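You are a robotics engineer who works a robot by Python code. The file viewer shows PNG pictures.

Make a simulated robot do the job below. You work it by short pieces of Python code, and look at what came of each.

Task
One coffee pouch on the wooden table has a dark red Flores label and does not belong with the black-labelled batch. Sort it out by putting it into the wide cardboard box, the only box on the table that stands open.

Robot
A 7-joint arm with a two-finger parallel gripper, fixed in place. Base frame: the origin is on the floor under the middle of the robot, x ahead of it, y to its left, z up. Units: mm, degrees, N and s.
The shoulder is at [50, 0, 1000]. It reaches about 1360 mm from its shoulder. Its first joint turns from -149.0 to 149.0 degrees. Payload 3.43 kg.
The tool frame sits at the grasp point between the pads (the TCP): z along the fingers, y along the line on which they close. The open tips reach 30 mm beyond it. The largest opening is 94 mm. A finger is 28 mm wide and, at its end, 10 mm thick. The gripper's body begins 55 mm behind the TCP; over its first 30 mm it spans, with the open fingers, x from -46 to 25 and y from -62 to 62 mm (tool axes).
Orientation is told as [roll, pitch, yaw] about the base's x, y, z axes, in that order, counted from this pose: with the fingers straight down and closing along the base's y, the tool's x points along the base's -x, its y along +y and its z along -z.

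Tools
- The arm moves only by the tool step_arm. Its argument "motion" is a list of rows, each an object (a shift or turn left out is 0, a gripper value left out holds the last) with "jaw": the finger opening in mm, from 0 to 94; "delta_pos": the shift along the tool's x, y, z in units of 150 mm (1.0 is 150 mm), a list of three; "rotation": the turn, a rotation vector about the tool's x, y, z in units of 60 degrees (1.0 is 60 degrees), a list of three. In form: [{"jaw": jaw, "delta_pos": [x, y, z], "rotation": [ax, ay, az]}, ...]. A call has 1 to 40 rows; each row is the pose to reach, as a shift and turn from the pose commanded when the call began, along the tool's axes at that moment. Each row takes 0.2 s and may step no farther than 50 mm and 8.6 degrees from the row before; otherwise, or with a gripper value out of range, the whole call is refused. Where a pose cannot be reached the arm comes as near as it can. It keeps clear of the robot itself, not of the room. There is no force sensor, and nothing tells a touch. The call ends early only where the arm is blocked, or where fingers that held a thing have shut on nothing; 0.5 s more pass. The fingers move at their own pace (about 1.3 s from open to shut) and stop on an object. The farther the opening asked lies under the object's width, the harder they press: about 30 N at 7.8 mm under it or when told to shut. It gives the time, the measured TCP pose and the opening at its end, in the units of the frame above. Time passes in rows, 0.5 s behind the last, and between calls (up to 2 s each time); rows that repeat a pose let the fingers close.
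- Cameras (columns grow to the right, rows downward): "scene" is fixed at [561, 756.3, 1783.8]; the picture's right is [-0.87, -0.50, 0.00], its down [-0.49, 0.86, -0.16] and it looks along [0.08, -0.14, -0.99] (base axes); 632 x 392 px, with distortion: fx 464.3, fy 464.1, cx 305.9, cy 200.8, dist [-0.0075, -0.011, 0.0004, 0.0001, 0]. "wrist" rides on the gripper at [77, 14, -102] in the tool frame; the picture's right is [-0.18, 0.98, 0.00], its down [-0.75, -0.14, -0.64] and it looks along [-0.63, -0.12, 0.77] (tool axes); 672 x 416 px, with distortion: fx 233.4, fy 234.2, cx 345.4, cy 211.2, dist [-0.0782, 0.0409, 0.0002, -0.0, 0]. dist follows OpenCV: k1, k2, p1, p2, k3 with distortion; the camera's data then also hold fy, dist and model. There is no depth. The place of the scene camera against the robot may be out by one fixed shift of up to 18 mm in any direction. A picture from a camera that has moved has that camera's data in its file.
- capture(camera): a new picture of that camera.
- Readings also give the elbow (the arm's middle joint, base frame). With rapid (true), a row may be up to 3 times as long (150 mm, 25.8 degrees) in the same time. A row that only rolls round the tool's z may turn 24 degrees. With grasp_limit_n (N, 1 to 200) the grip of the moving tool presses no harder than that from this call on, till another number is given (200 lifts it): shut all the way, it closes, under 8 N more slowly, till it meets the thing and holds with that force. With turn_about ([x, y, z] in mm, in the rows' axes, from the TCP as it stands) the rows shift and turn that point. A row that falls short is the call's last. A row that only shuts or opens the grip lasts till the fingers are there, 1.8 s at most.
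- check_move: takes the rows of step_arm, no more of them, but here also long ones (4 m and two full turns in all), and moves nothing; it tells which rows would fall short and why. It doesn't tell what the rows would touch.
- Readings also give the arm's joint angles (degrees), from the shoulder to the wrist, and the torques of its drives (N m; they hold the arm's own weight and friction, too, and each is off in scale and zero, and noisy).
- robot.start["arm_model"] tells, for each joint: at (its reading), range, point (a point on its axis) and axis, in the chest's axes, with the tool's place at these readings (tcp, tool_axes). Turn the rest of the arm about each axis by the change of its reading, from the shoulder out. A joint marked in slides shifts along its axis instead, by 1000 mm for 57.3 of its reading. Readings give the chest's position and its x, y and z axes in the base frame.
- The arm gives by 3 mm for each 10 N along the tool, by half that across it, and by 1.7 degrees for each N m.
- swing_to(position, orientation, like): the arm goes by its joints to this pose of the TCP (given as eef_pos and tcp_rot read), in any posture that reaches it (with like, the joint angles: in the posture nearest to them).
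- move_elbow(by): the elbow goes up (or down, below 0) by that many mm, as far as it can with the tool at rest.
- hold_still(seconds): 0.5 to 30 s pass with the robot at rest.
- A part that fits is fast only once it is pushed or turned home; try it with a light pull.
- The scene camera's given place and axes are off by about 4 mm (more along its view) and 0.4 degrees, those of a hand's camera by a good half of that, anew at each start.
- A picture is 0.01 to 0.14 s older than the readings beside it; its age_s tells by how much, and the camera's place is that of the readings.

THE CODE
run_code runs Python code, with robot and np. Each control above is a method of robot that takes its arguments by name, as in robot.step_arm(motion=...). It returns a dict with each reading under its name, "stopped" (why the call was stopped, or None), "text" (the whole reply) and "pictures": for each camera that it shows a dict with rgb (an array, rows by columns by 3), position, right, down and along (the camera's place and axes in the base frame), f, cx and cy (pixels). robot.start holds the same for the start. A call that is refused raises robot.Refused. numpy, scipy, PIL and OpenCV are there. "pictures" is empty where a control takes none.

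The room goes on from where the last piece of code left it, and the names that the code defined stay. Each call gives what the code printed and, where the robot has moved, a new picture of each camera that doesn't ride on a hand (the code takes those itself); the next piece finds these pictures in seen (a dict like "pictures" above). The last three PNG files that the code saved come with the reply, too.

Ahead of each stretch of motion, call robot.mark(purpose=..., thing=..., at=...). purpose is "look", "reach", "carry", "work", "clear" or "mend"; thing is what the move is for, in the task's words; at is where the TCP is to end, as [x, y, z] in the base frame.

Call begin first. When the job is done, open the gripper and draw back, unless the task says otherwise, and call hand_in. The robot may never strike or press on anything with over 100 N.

Request:
begin()

```text
The code runs in /workdir/runs/start0.
t: 0.0
eef_pos: [503.1, 592.3, 1040.7]
tcp_rot: [0.0, -0.1, -0.1]
grip_width: 94.0
joint angles: [-52.6, 107.9, 8.1, 8.1, 0.0, -107.9, 52.5]
joint torques: [-4.1, 23.83, 13.17, 9.8, -0.14, -0.25, -0.06]
elbow: [445.1, 520.1, 1212.0]
chest position: [-0.8, 0.2, 999.7]
chest axes: [[1.0, 0.0004, 0.0], [-0.0004, 1.0, 0.0], [0.0, 0.0, 1.0]]
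at 0 s; pictures: scene
```

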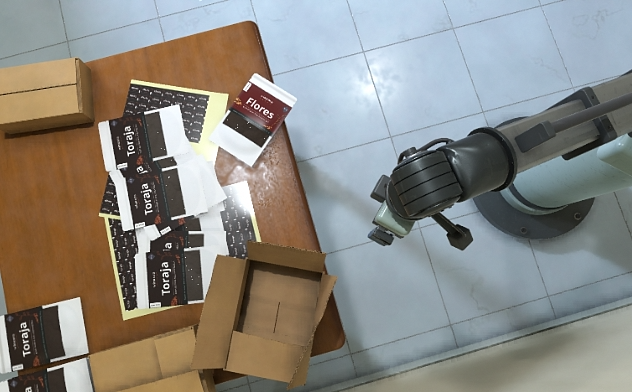

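```python
import numpy as np, cv2
from PIL import Image
s=robot.start
for k,v in s.items():
    if k!='pictures': print(k, v)
for c,p in s['pictures'].items():
    print(c,{k:v for k,v in p.items() if k!='rgb'})
sc=robot.capture(camera='scene')
w=robot.capture(camera='wrist')
print(w['text'])
sp=sc['pictures']['scene']; wp=w['pictures']['wrist']
print({k:v for k,v in wp.items() if k!='rgb'})
Image.fromarray(sp['rgb']).resize((1896,1176),Image.LANCZOS).save('scene.png')
Image.fromarray(wp['rgb']).resize((1344,832),Image.LANCZOS).save('wrist.png')
Image.fromarray(sp['rgb'][50:200,180:330]).resize((1050,1050),Image.BICUBIC).save('crop.png')
```

```text
stopped None
text t: 0.0
eef_pos: [503.1, 592.3, 1040.7]
tcp_rot: [0.0, -0.1, -0.1]
grip_width: 94.0
joint angles: [-52.6, 107.9, 8.1, 8.1, 0.0, -107.9, 52.5]
joint torques: [-4.1, 23.83, 13.17, 9.8, -0.14, -0.25, -0.06]
elbow: [445.1, 520.1, 1212.0]
chest position: [-0.8, 0.2, 999.7]
chest axes: [[1.0, 0.0004, 0.0], [-0.0004, 1.0, 0.0], [0.0, 0.0, 1.0]]
t 0.0
eef_pos [503.1, 592.3, 1040.7]
tcp_rot [0.0, -0.1, -0.1]
grip_width 94.0
joint angles [-52.6, 107.9, 8.1, 8.1, 0.0, -107.9, 52.5]
joint torques [-4.1, 23.83, 13.17, 9.8, -0.14, -0.25, -0.06]
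elbow [445.1, 520.1, 1212.0]
chest position [-0.8, 0.2, 999.7]
chest axes [[1.0, 0.0004, 0.0], [-0.0004, 1.0, 0.0], [0.0, 0.0, 1.0]]
arm_model {'at': [-52.57, 107.91, 8.12, 8.12, -0.01, -107.91, 52.55], 'range': [[-147.0, 147.0], [38.0, 138.0], [0.0, 19.0], [0.0, 19.0], [-164.0, 164.0], [-115.0, 115.0], [-172.0, 172.0]], 'point': [[50.0, 0.0, -130.0], [50.0, 0.0, 0.0], [351.7, 394.2, 160.5], [445.2, 516.4, 210.2], [445.2, 516.4, 210.2], [503.0, 592.0, 241.0], [503.0, 592.0, 176.0]], 'axis': [[0.0, 0.0, -1.0], [0.7941, -0.6077, 0.0], [0.5783, 0.7556, 0.3076], [0.5783, 0.7556, 0.3076], [0.5783, 0.7556, 0.3076], [0.7941, -0.6078, 0.0002], [0.0002, 0.0, -1.0]], 'slides': [False, False, True, True, False, False, False], 'tcp': [503.1, 592.0, 41.0], 'tool_axes': [[-1.0, -0.0004, -0.0002], [-0.0004, 1.0, 0.0], [0.0002, 0.0, -1.0]]}
scene {'position': array([ 561. ,  756.3, 1783.8]), 'right': array([-0.8685, -0.4958,  0.    ]), 'down': array([-0.4895,  0.8575, -0.1584]), 'along': array([ 0.0785, -0.1376, -0.9874]), 'f': 464.3, 'cx': 305.9, 'cy': 200.8, 'fy': 464.1, 'dist': array([-0.0075, -0.011 ,  0.0004,  0.0001,  0.    ]), 'model': 'radial', 'age_s': 0.051}
wrist {'position': array([ 425.8,  606.7, 1143.6]), 'right': array([ 1.817e-01,  9.834e-01, -8.000e-04]), 'down': array([ 0.7541, -0.1388,  0.642 ]), 'along': array([ 0.6312, -0.1173, -0.7668]), 'f': 233.4, 'cx': 345.4, 'cy': 211.2, 'fy': 234.2, 'dist': array([-0.0782,  0.0409,  0.0002, -0.    ,  0.    ]), 'model': 'radial', 'age_s': 0.028}
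taken
{'position': array([ 425.8,  606.7, 1143.6]), 'right': array([ 1.817e-01,  9.834e-01, -8.000e-04]), 'down': array([ 0.7541, -0.1388,  0.642 ]), 'along': array([ 0.6312, -0.1173, -0.7668]), 'f': 233.4, 'cx': 345.4, 'cy': 211.2, 'fy': 234.2, 'dist': array([-0.0782,  0.0409,  0.0002, -0.    ,  0.    ]), 'model': 'radial', 'age_s': 0.028}
at 0 s; pictures: scene.png, wrist.png, crop.png
```

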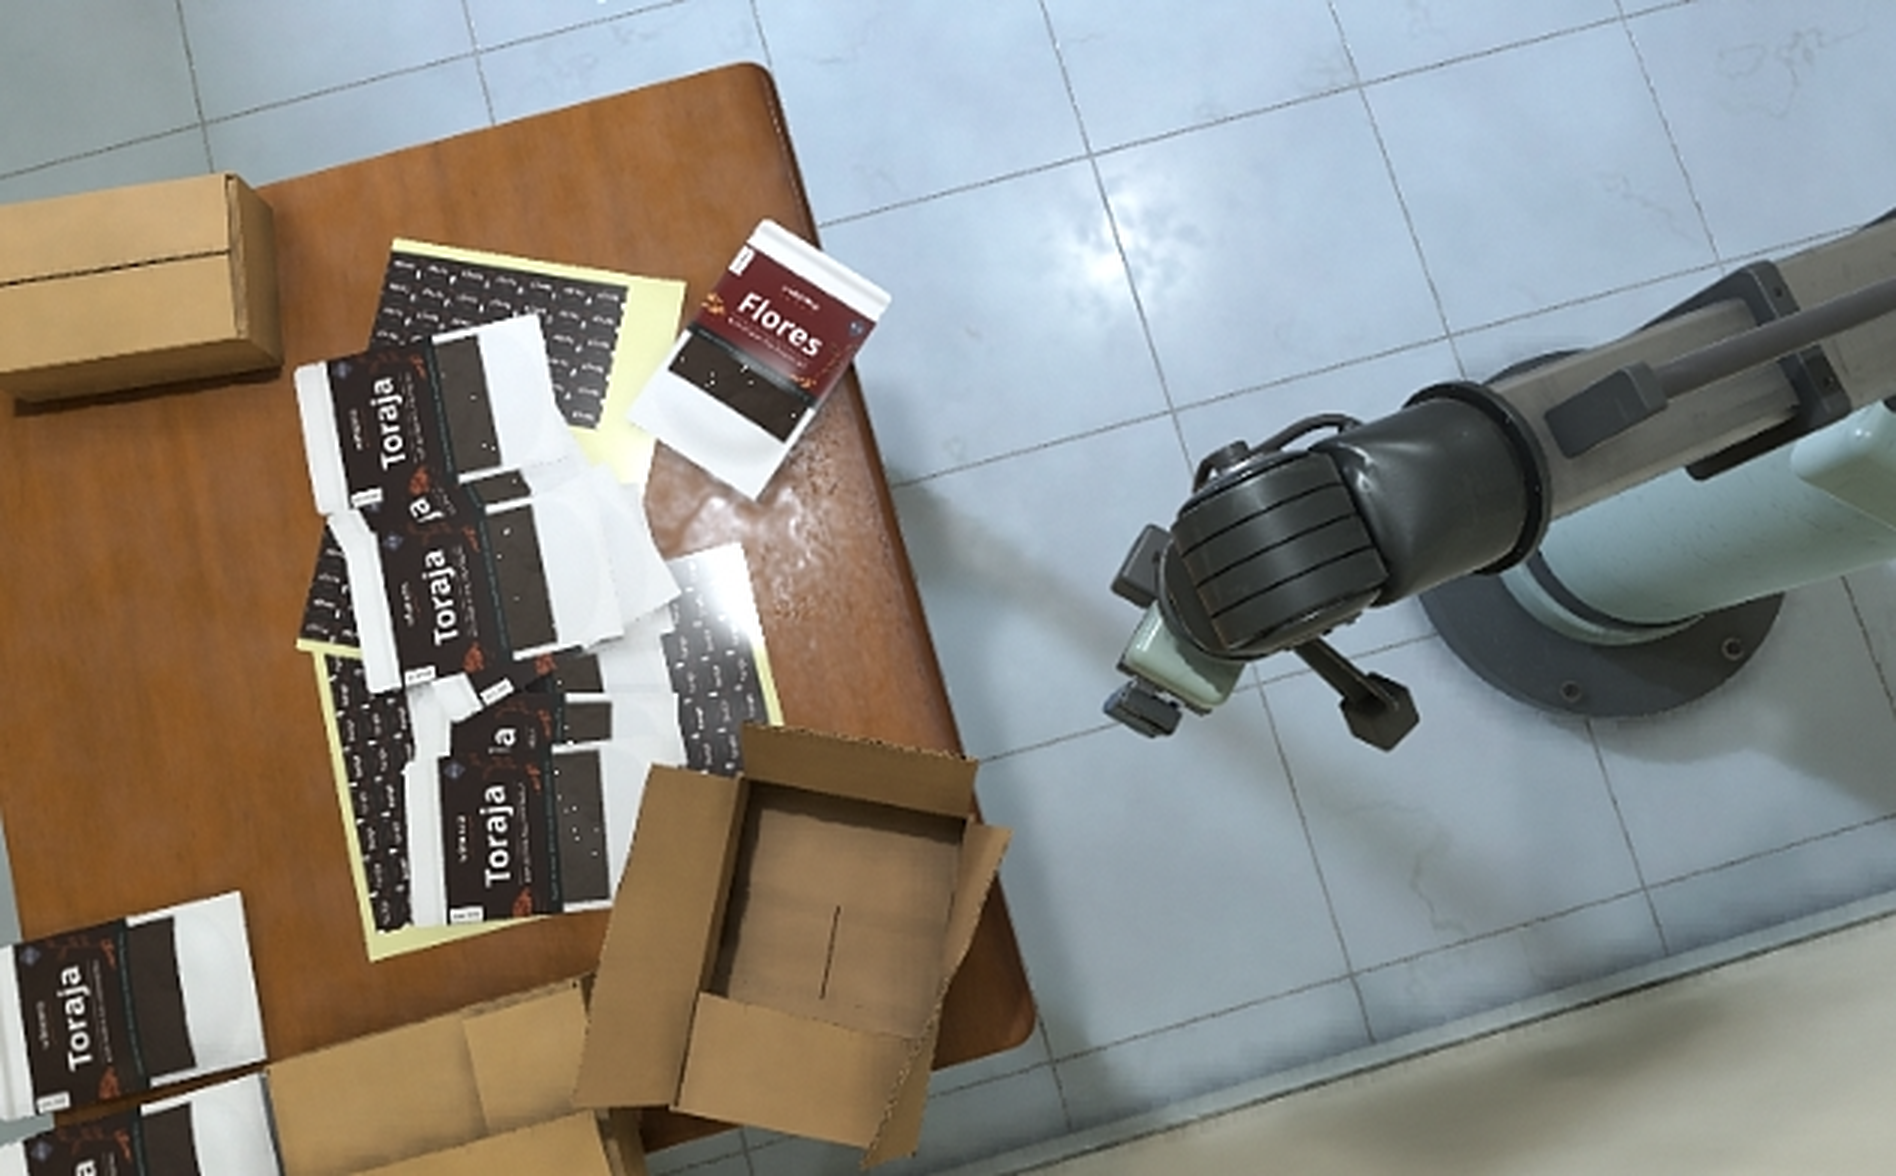

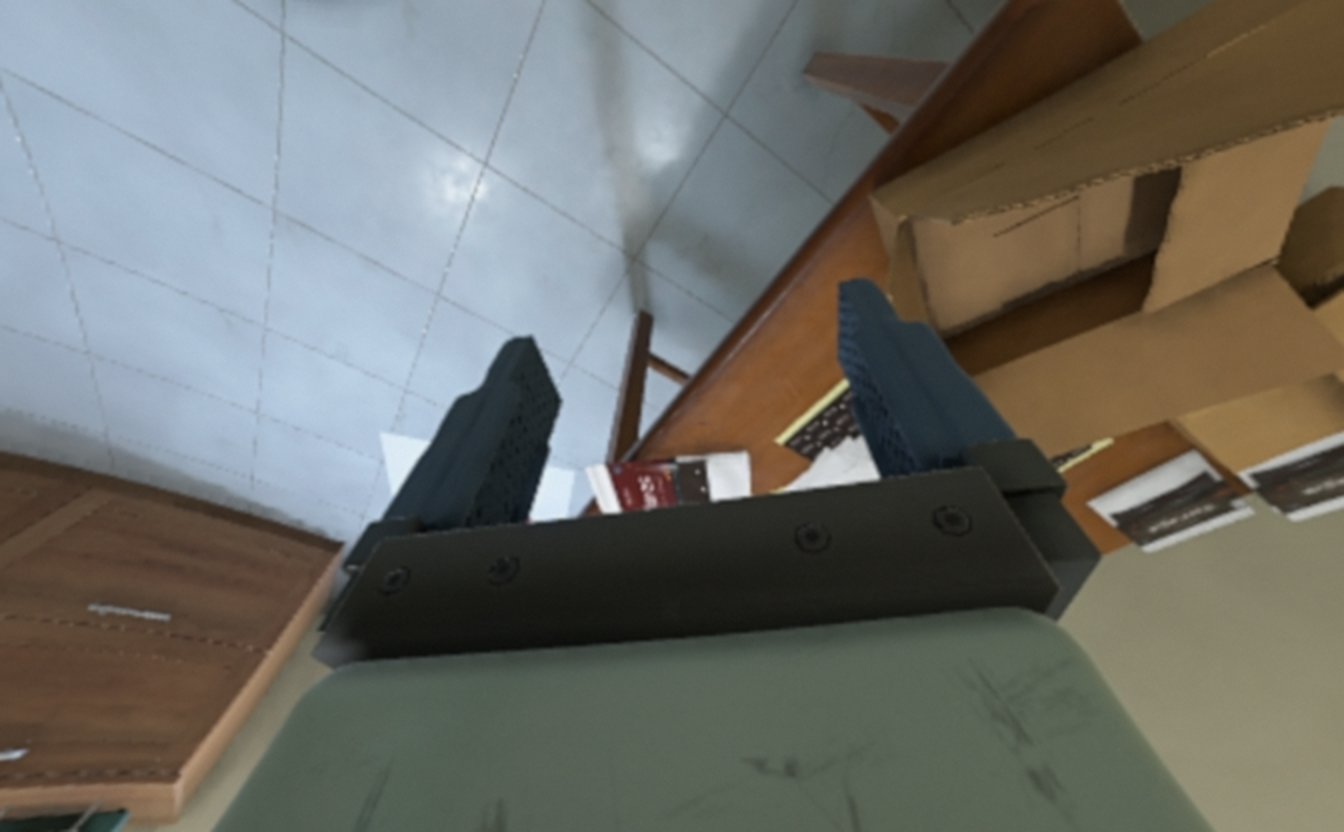

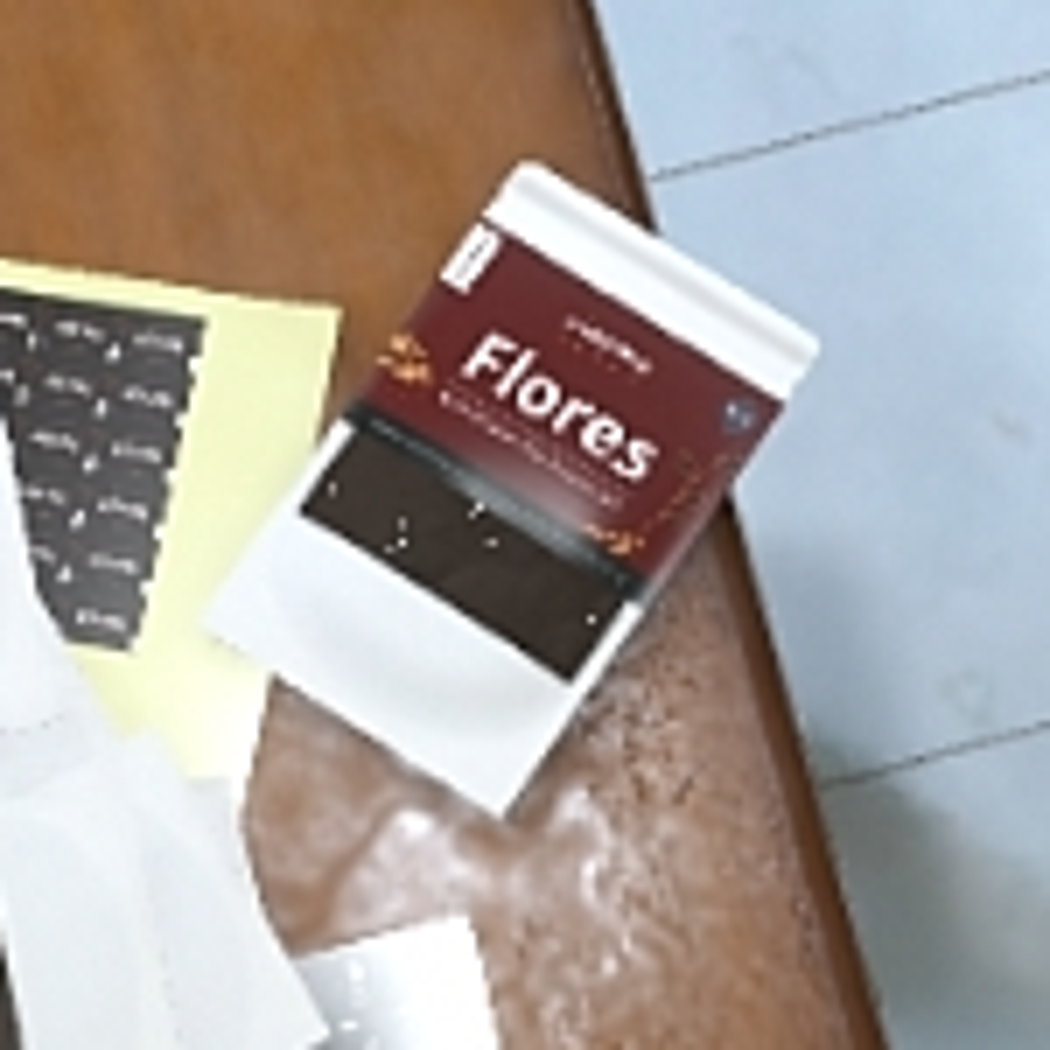

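```python
def K(p): return np.array([[p['f'],0,p['cx']],[0,p['fy'],p['cy']],[0,0,1.]])
def ray(p,uv):
    xy=cv2.undistortPointsIter(np.array([[uv]],float),K(p),np.array(p['dist'],float),None,None,(3,100,1e-9))[0,0]
    d=xy[0]*np.array(p['right'])+xy[1]*np.array(p['down'])+np.array(p['along'])
    return np.array(p['position'],float),d/np.linalg.norm(d)
def onz(p,uv,z):
    o,d=ray(p,uv); return o+d*(z-o[2])/d[2]
def proj(p,X):
    X=np.atleast_2d(np.array(X,float))-np.array(p['position'])
    R=np.array([p['right'],p['down'],p['along']])
    return cv2.projectPoints(X@R.T,np.zeros(3),np.zeros(3),K(p),np.array(p['dist'],float))[0][:,0]
def tri(*obs):
    A=np.zeros((3,3));b=np.zeros(3);rs=[]
    for p,uv in obs:
        o,d=ray(p,uv);M=np.eye(3)-np.outer(d,d);A+=M;b+=M@o;rs.append((o,M))
    X=np.linalg.solve(A,b)
    return X.round(1),[round(float(np.linalg.norm(M@(X-o))),1) for o,M in rs]
def crop(p,x0,y0,x1,y1,name,k=8,pts=None):
    im=cv2.resize(np.ascontiguousarray(p['rgb'][y0:y1,x0:x1]),None,fx=k,fy=k,interpolation=cv2.INTER_CUBIC)
    for x in range((x0+9)//10*10,x1,10):
        X=int((x-x0+.5)*k); cv2.line(im,(X,0),(X,8),(255,0,0),1); cv2.putText(im,str(x),(X-12,20),0,0.4,(255,0,0),1)
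    for y in range((y0+9)//10*10,y1,10):
        Y=int((y-y0+.5)*k); cv2.line(im,(0,Y),(8,Y),(255,0,0),1); cv2.putText(im,str(y),(10,Y+4),0,0.4,(255,0,0),1)
    if pts is not None:
        for u,v in pts: cv2.circle(im,(int((u-x0+.5)*k),int((v-y0+.5)*k)),3,(0,255,0),-1)
    Image.fromarray(im).save(name)
crop(wp,280,180,430,270,'a.png')
crop(wp,420,0,672,250,'b.png',k=5)
crop(sp,180,230,350,392,'c.png',k=7)
```

```text
at 0 s; pictures: a.png, b.png, c.png
```

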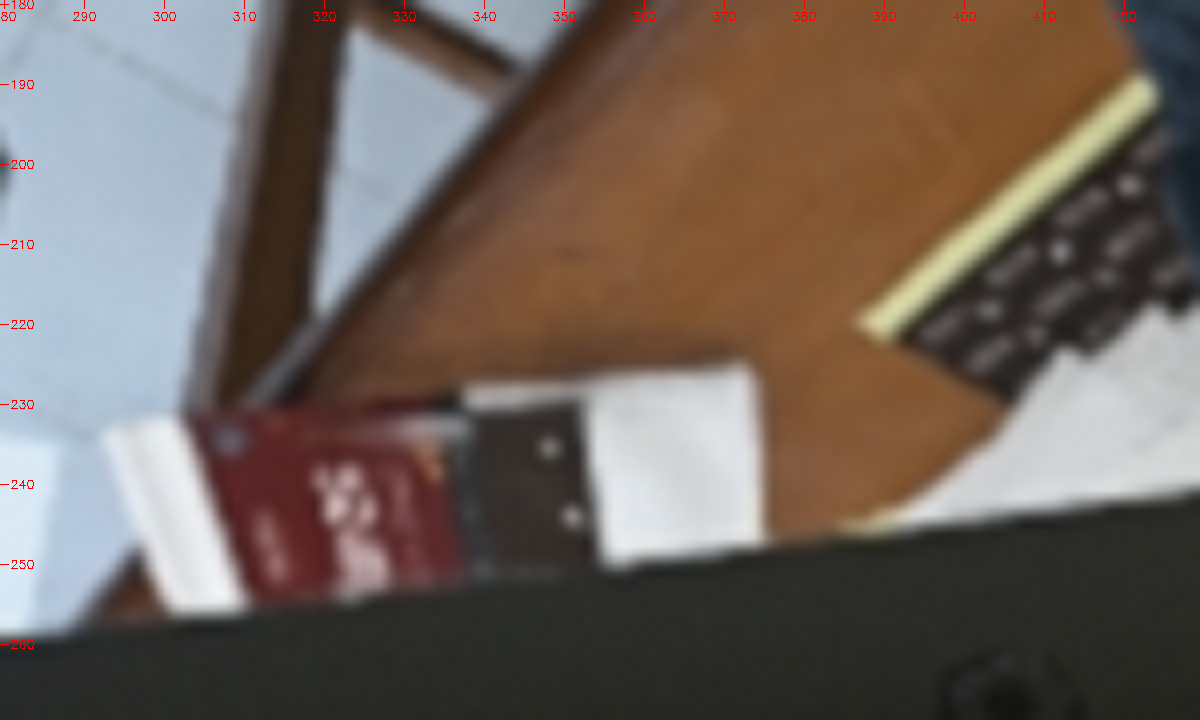

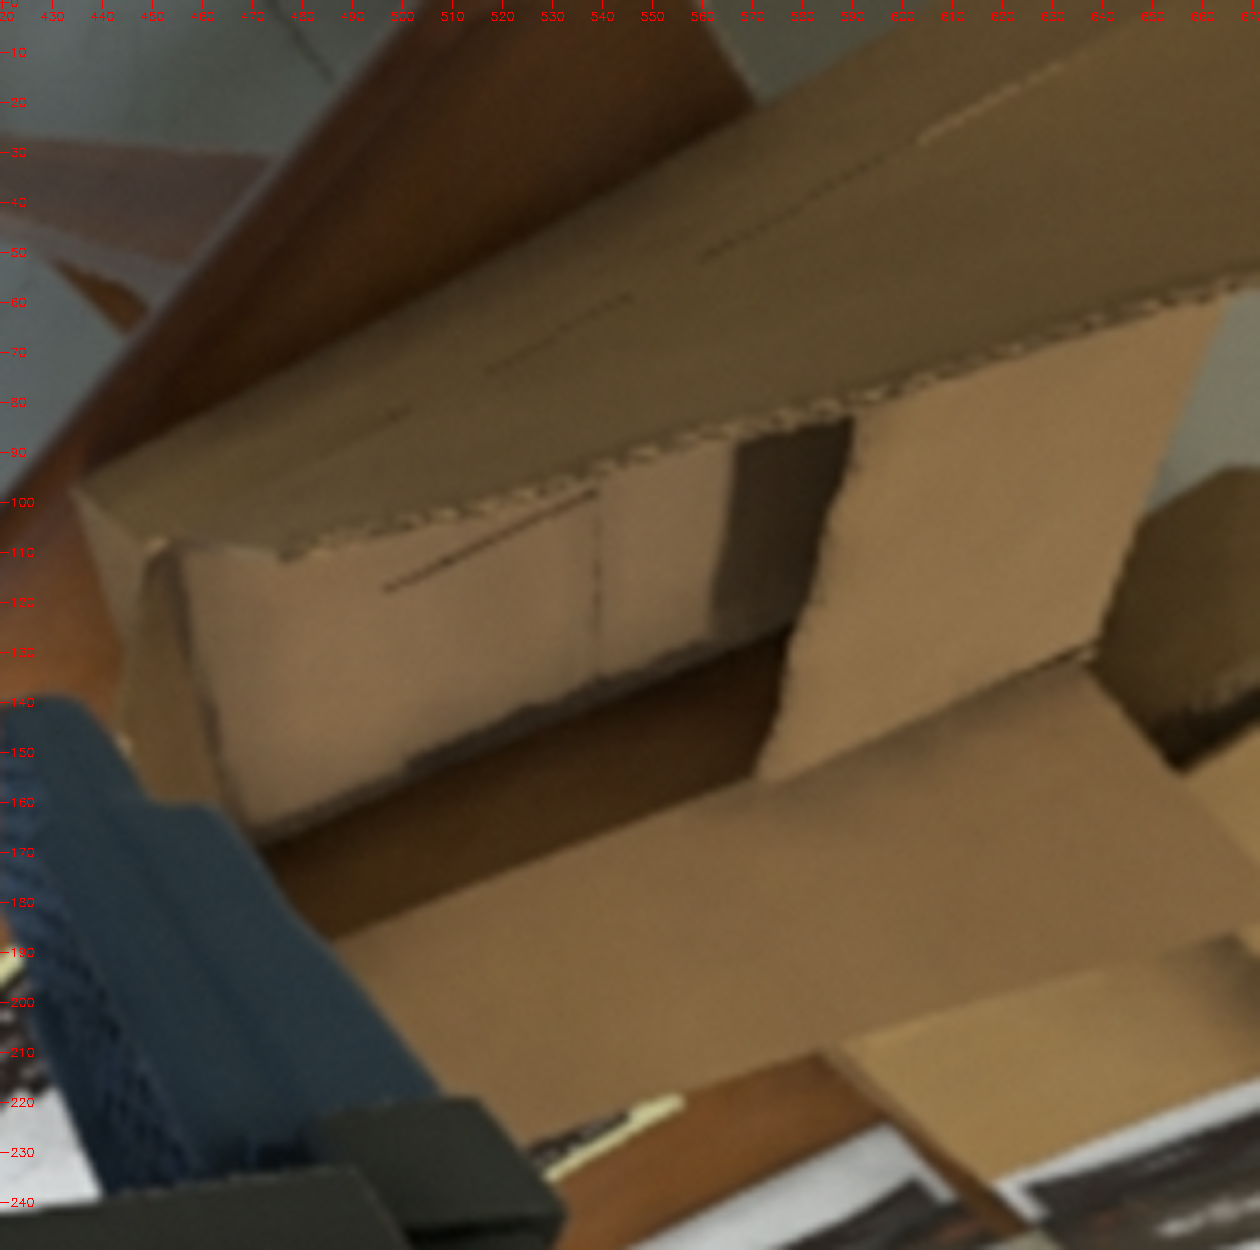

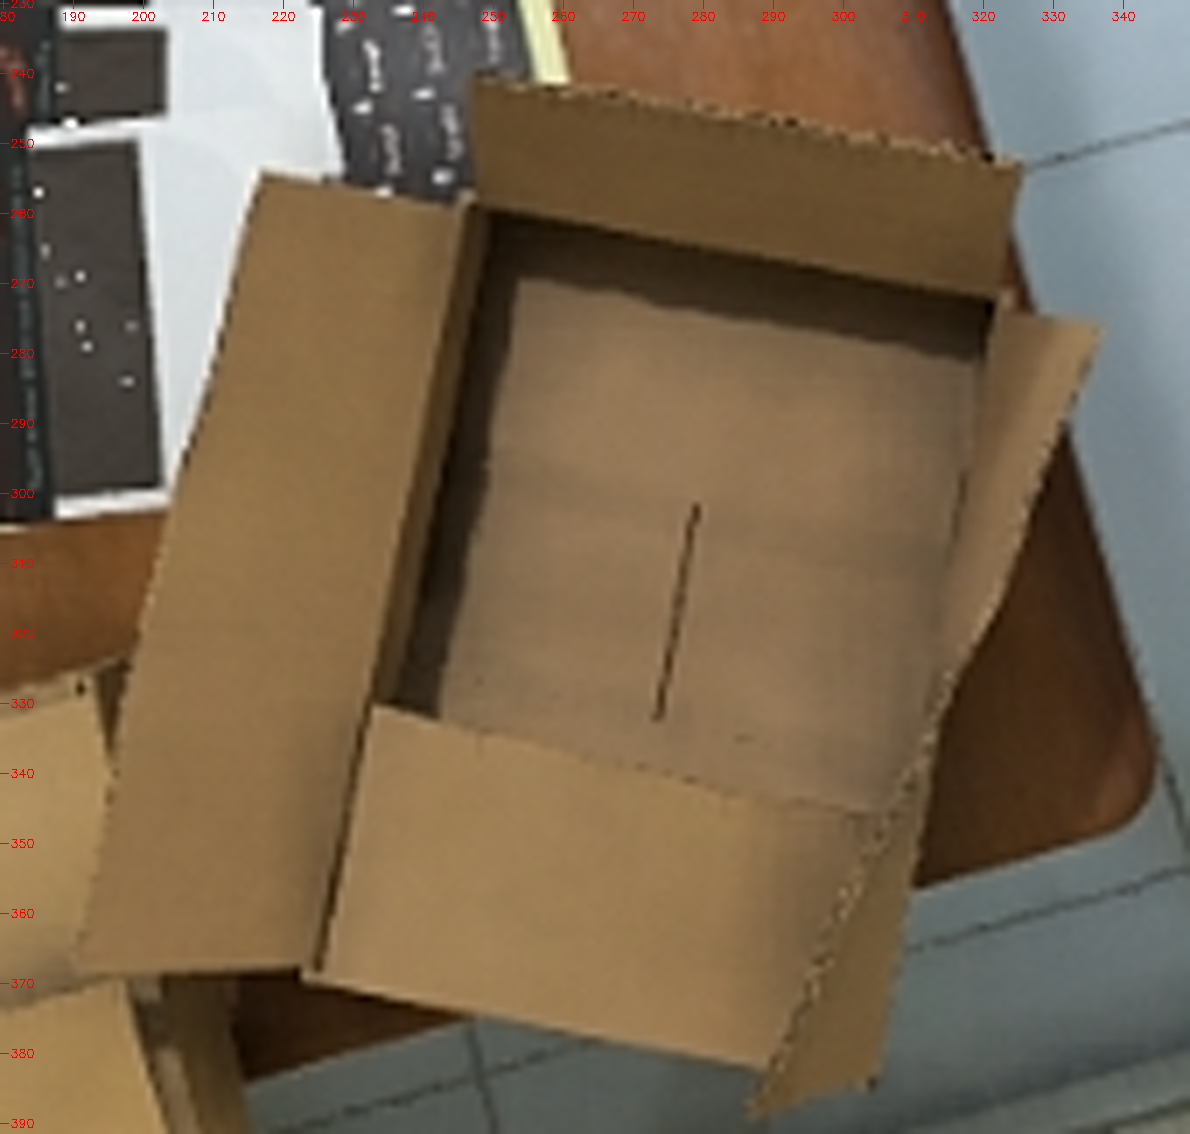

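```python
def c7(x,y): return (180+x/7-.5,50+y/7-.5)
pairs={
'pouch top corner':(c7(822,343),(292,233)),
'blue logo':(c7(736,413),(308,234.3)),
'label corner':(c7(786,402),(302.5,231)),
'pouch bottom corner':(c7(503,815),(373.5,225)),
'dot':(c7(592,619),(348.2,235.4)),
'dot2':(c7(491,542),(351,244)),
'window corner':(c7(570,685),(352.3,229.7)),
'yellow corner':((247,180.7),(386.5,219.7)),
'yellow corner2':((123,320),(556.5,219.5)),
'box slit a':((279,301.7),(496,117.7)),
'box slit b':((273.5,332.3),(538.5,98)),
'box rim near':((322.5,272.3),(451,108)),
'flap tip':((337,276),(475,111)),
'inner flap corner':((232.7,330),(570.5,155.5)),
'box rim far':((223.5,368.5),(638,130)),
'flapcorner':((190,368.5),(663,186)),
'toraja corner':((79.5,297),(597,224.5)),
'short flap tip':((325.5,253),(444.5,148.5)),
}
for k,(a,b) in pairs.items(): print(k,tri((sp,a),(wp,b)))
```

```text
pouch top corner (array([778. , 417. , 766.5]), [0.5, 0.5])
blue logo (array([791.1, 451.1, 763.9]), [0.5, 0.5])
label corner (array([778.9, 440.6, 763.6]), [0.5, 0.5])
pouch bottom corner (array([788.5, 604.5, 764. ]), [1.5, 1.5])
dot (array([791.6, 542.5, 784.1]), [2.6, 2.6])
dot2 (array([835.5, 537.8, 771.5]), [6.6, 6.6])
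window corner (array([791. , 556.7, 767.4]), [2.1, 2.1])
yellow corner (array([781.2, 636.3, 759.6]), [3.3, 3.3])
yellow corner2 (array([ 861. , 1033.3,  750.4]), [4.4, 4.4])
box slit a (array([586.8, 831.4, 759.2]), [4.3, 4.3])
box slit b (array([566.1, 892.6, 757.3]), [5.5, 5.5])
box rim near (array([537.1, 731.7, 821.7]), [3.7, 3.7])
flap tip (array([513.6, 725.4, 904.6]), [5.0, 5.0])
inner flap corner (array([638.3, 920.5, 824.4]), [4.6, 4.6])
box rim far (array([616.6, 994.4, 819.6]), [4.8, 4.8])
flapcorner (array([ 672. , 1007.8,  877.3]), [10.0, 10.0])
toraja corner (array([ 909.8, 1063.9,  783.5]), [53.3, 53.3])
short flap tip (array([552.1, 698.5, 902.5]), [4.3, 4.3])
at 0 s; pictures: none, as the robot has not moved
```

```python
for k,uv in dict(A=c7(822,343),B=c7(525,155),C=c7(200,625),D=c7(503,815)).items(): print(k,onz(sp,uv,765).round(1))
for uv in [c7(592,0),c7(660,228),c7(732,490),c7(890,1048),(344,335)]: print('edge',onz(sp,uv,748).round(1))
for uv in [(246,258),(322.5,272.3),(223.5,368.5),(304.5,385),(232.7,330),(305,346)]: print('rim',onz(sp,uv,822).round(1))
def topview(p,z,x0,x1,y0,y1,k,name):
    xs=np.arange(x0,x1,1/k); ys=np.arange(y1,y0,-1/k)
    X,Y=np.meshgrid(xs,ys)
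    uv=proj(p,np.c_[X.ravel(),Y.ravel(),np.full(X.size,z)]).reshape(*X.shape,2).astype(np.float32)
    im=cv2.remap(np.ascontiguousarray(p['rgb']),uv[...,0],uv[...,1],cv2.INTER_CUBIC)
    for x in range((x0+49)//50*50,x1,50):
        cv2.line(im,(int((x-x0)*k),0),(int((x-x0)*k),im.shape[0]),(0,255,0),1);cv2.putText(im,str(x),(int((x-x0)*k)+2,12),0,.45,(255,0,0),1)
    for y in range((y0+49)//50*50,y1,50):
        cv2.line(im,(0,int((y1-y)*k)),(im.shape[1],int((y1-y)*k)),(0,255,0),1);cv2.putText(im,str(y),(2,int((y1-y)*k)-2),0,.45,(255,0,0),1)
    Image.fromarray(im).save(name)
topview(sp,762,400,1100,250,1100,1.4,'a.png')
```

```text
A [778.4 417.1 765. ]
B [897. 409. 765.]
C [905.9 600.5 765. ]
D [788.  606.1 765. ]
edge [911.5 343.6 748. ]
edge [849.8 403.1 748. ]
edge [782.4 470.7 748. ]
edge [643.7 608.  748. ]
edge [426.3 826.2 748. ]
rim [685.4 786.9 822. ]
rim [534.4 734.2 822. ]
rim [612.3 996.3 822. ]
rim [457.2 943.6 822. ]
rim [634.8 923.6 822. ]
rim [493.3 878.5 822. ]
at 0 s; pictures: a.png
```

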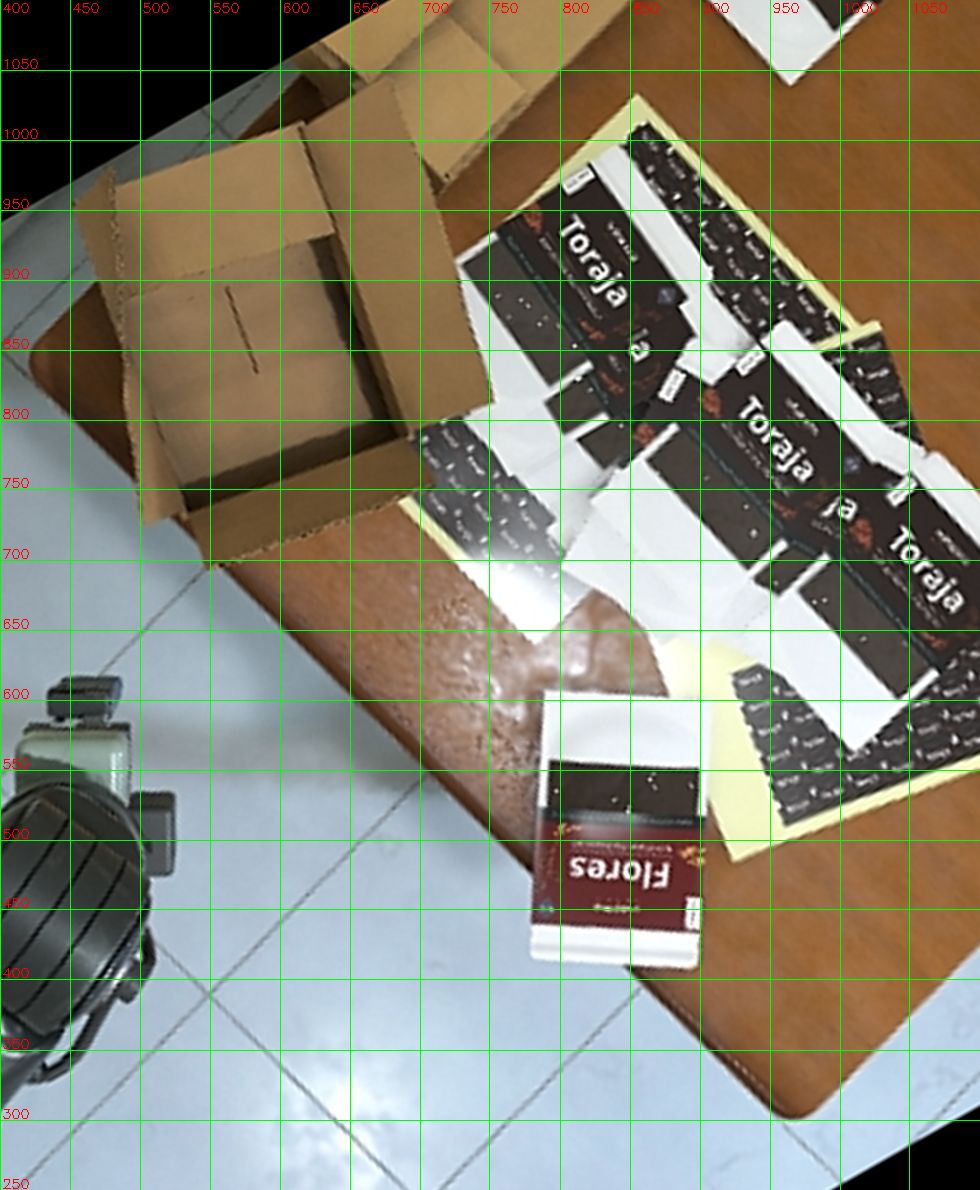

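```python
from scipy.spatial.transform import Rotation as Rot, Slerp
R0=np.diag([-1.,1,-1])
def Rof(rpy): return Rot.from_euler('xyz',rpy,degrees=True).as_matrix()@R0
def rpyof(R): return Rot.from_matrix(R@R0.T).as_euler('xyz',degrees=True)
cmd={'p':np.array([503.1,592.2,1040.9]),'R':Rof([0,0,0]),'j':94.}
def rows_of(poses):
    out=[]
    for p,R,j in poses:
        r={'delta_pos':(cmd['R'].T@(np.array(p)-cmd['p'])/150).tolist(),'rotation':(Rot.from_matrix(cmd['R'].T@R).as_rotvec(degrees=True)/60).tolist()}
        if j is not None: r['jaw']=float(j)
        out.append(r)
    return out
def steps(poses):
    P=[cmd['p']]+[np.array(p[0]) for p in poses];Rs=[cmd['R']]+[p[1] for p in poses]
    return max(np.linalg.norm(a-b) for a,b in zip(P,P[1:])),max(np.degrees(Rot.from_matrix(a.T@b).magnitude()) for a,b in zip(Rs,Rs[1:]))
def go(poses,**kw):
    r=robot.step_arm(motion=rows_of(poses),**kw)
    if r['stopped']: print('STOPPED',r['stopped']); cmd['p']=np.array(r['eef_pos']);cmd['R']=Rof(r['tcp_rot'])
    else: cmd['p']=np.array(poses[-1][0],float);cmd['R']=poses[-1][1]
    print(r['text']); return r
def bez(P,u):
    P=[np.array(p,float) for p in P]
    while len(P)>1: P=[a+(b-a)*u for a,b in zip(P,P[1:])]
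    return P[0]
def ease(t): return (1-np.cos(np.pi*np.clip(t,0,1)))/2
def slerp(Ra,Rb,u): return Ra@Rot.from_rotvec(Rot.from_matrix(Ra.T@Rb).as_rotvec()*u).as_matrix()
Rg=Rof([90,0,-3])
pre=np.array([789,352,766.])
N=18
path1=[(bez([cmd['p'],[640,440,930],[785,300,775],pre],ease(i/N)),slerp(cmd['R'],Rg,ease(i/N)),94 if i<6 else 56) for i in range(1,N+1)]
path1=[(bez([cmd['p'],[700,345,830],pre],ease(i/N)),R,j) for i,(p,R,j) in enumerate(path1,1)]
print(steps(path1))
print(robot.check_move(motion=rows_of(path1))['text'])
# gripper outline from the hand camera
Rs=Rof(s['tcp_rot']);ps=np.array(s['eef_pos'])
for uv in [(191,269),(491,233),(157,325),(529,293),(513,219),(548,278)]:
    o,d=ray(wp,uv);o=Rs.T@(o-ps);d=Rs.T@d
    print(uv,(o+d*(-55-o[2])/d[2]).round(1),(o+d*(25-o[0])/d[0]).round(1))
```

```text
(np.float64(46.3111390374887), np.float64(7.817576790383516))
every row is in reach
(191, 269) [ 21.5 -51.1 -55. ] [ 25. -47. -58.]
(491, 233) [ 21.6  48.2 -55. ] [ 25.   46.2 -57.9]
(157, 325) [-16.  -95.1 -55. ] [ 25.  -47.  -76.1]
(529, 293) [-16.9  71.3 -55. ] [ 25.   45.9 -76.4]
(513, 219) [ 26.4  53.4 -55. ] [ 25.   54.4 -53.7]
(548, 278) [ -7.1  74.8 -55. ] [ 25.   51.7 -73.3]
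at 0 s; pictures: scene
```

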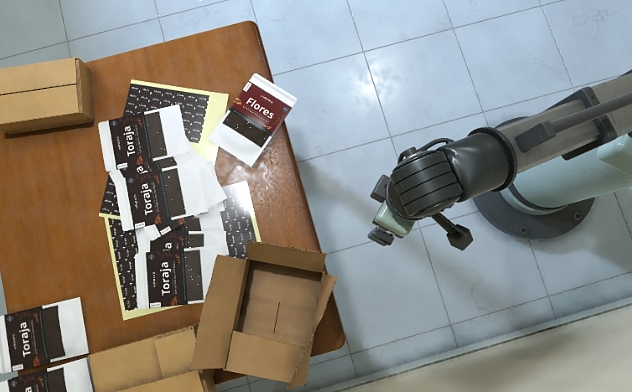

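```python
robot.mark(purpose='reach',thing='Flores coffee pouch',at=pre.tolist())
r=go(path1)
w1=robot.capture(camera='wrist')['pictures']['wrist']; s1=robot.capture(camera='scene')['pictures']['scene']
Image.fromarray(w1['rgb']).resize((1344,832),Image.LANCZOS).save('wrist.png')
crop(s1,190,0,400,190,'a.png',k=6)
```

```text
t: 4.0
eef_pos: [788.3, 350.6, 767.9]
tcp_rot: [90.2, -0.3, -2.9]
grip_width: 56.0
joint angles: [-11.8, 72.6, 8.0, 8.0, 94.6, -76.1, -18.2]
joint torques: [-3.28, 24.3, -9.91, -6.68, 0.83, -0.62, 0.07]
elbow: [686.0, 131.9, 792.6]
joints allow a turn about the tool's z of: [190.0, -150.0]
chest position: [-0.8, 0.2, 999.7]
chest axes: [[1.0, 0.0, 0.0], [0.0, 1.0, 0.0], [0.0, 0.0, 1.0]]
at 4 s; pictures: scene, wrist.png, a.png
```

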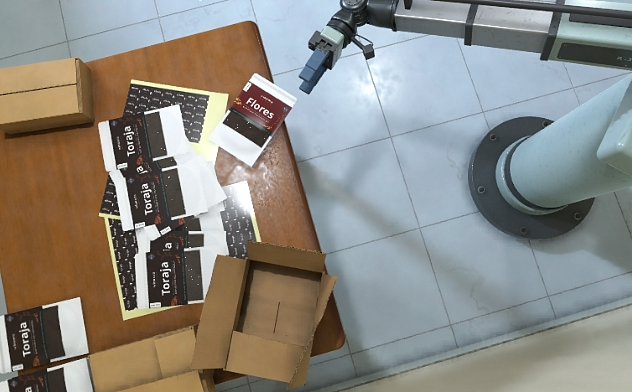

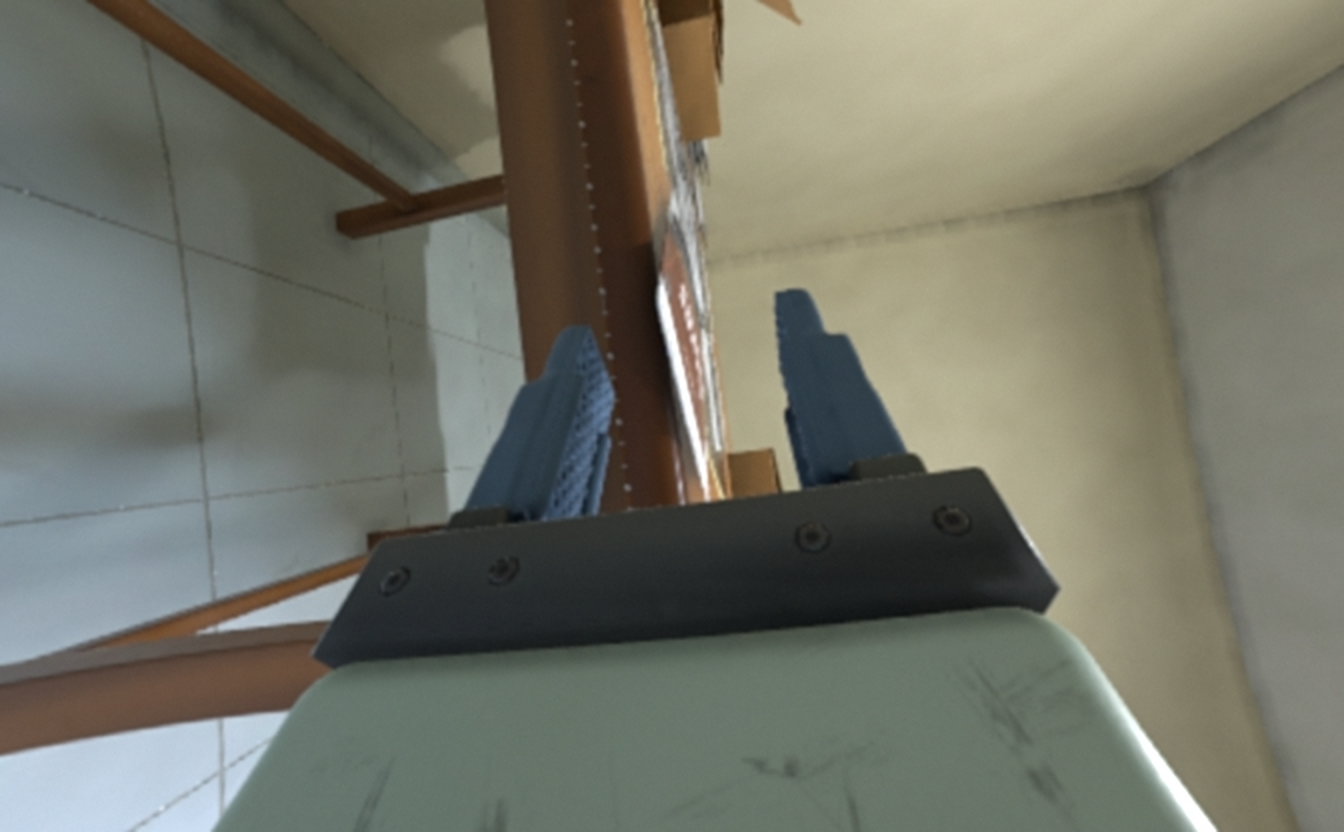

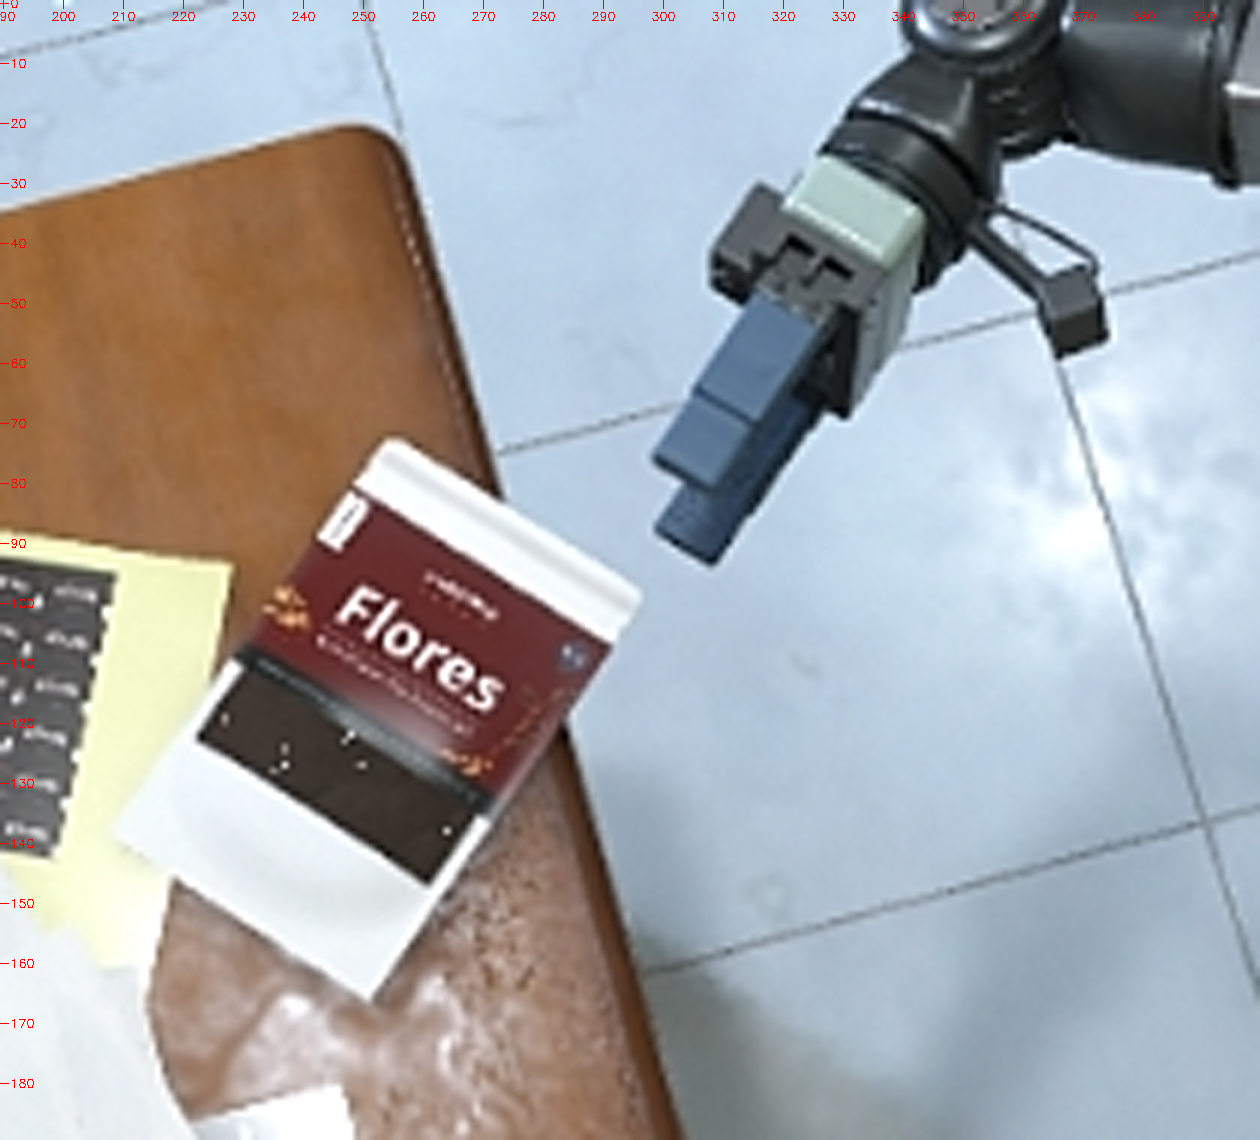

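```python
c=robot.capture(camera='wrist'); w1=c['pictures']['wrist']; s1=robot.capture(camera='scene')['pictures']['scene']
print({k:v for k,v in c.items() if k!='pictures'}); print({k:v for k,v in w1.items() if k!='rgb'})
crop(w1,290,70,400,265,'a.png',k=7)
T=lambda v:cmd['p']+cmd['R']@np.array(v,float)
pts=proj(s1,[T([x,y,30]) for x in(-14,14) for y in(-38,-28,28,38)])
crop(s1,270,40,340,125,'b.png',k=14,pts=pts)
pw=proj(w1,[T([x,y,30]) for x in(-14,14) for y in(-38,-28,28,38)])
crop(w1,240,120,460,270,'c.png',k=6,pts=pw)
print(tri((sp,c7(822,343)),(wp,(292,233)),(w1,(330,144))))
print(tri((wp,(292,233)),(w1,(330,144))))
```

```text
{'stopped': None, 'text': 'taken', 'taken': ''}
{'position': array([707.7, 252.8, 781.1]), 'right': array([ 0.1805, -0.012 ,  0.9835]), 'down': array([ 0.7206, -0.6789, -0.1405]), 'along': array([ 0.6694,  0.7341, -0.1139]), 'f': 233.4, 'cx': 345.4, 'cy': 211.2, 'fy': 234.2, 'dist': array([-0.0782,  0.0409,  0.0002, -0.    ,  0.    ]), 'model': 'radial', 'age_s': 0.043}
(array([783.2, 413.2, 757.8]), [3.4, 2.1, 1.8])
(array([785.3, 412.5, 757.8]), [0.7, 0.7])
at 4 s; pictures: a.png, b.png, c.png
```

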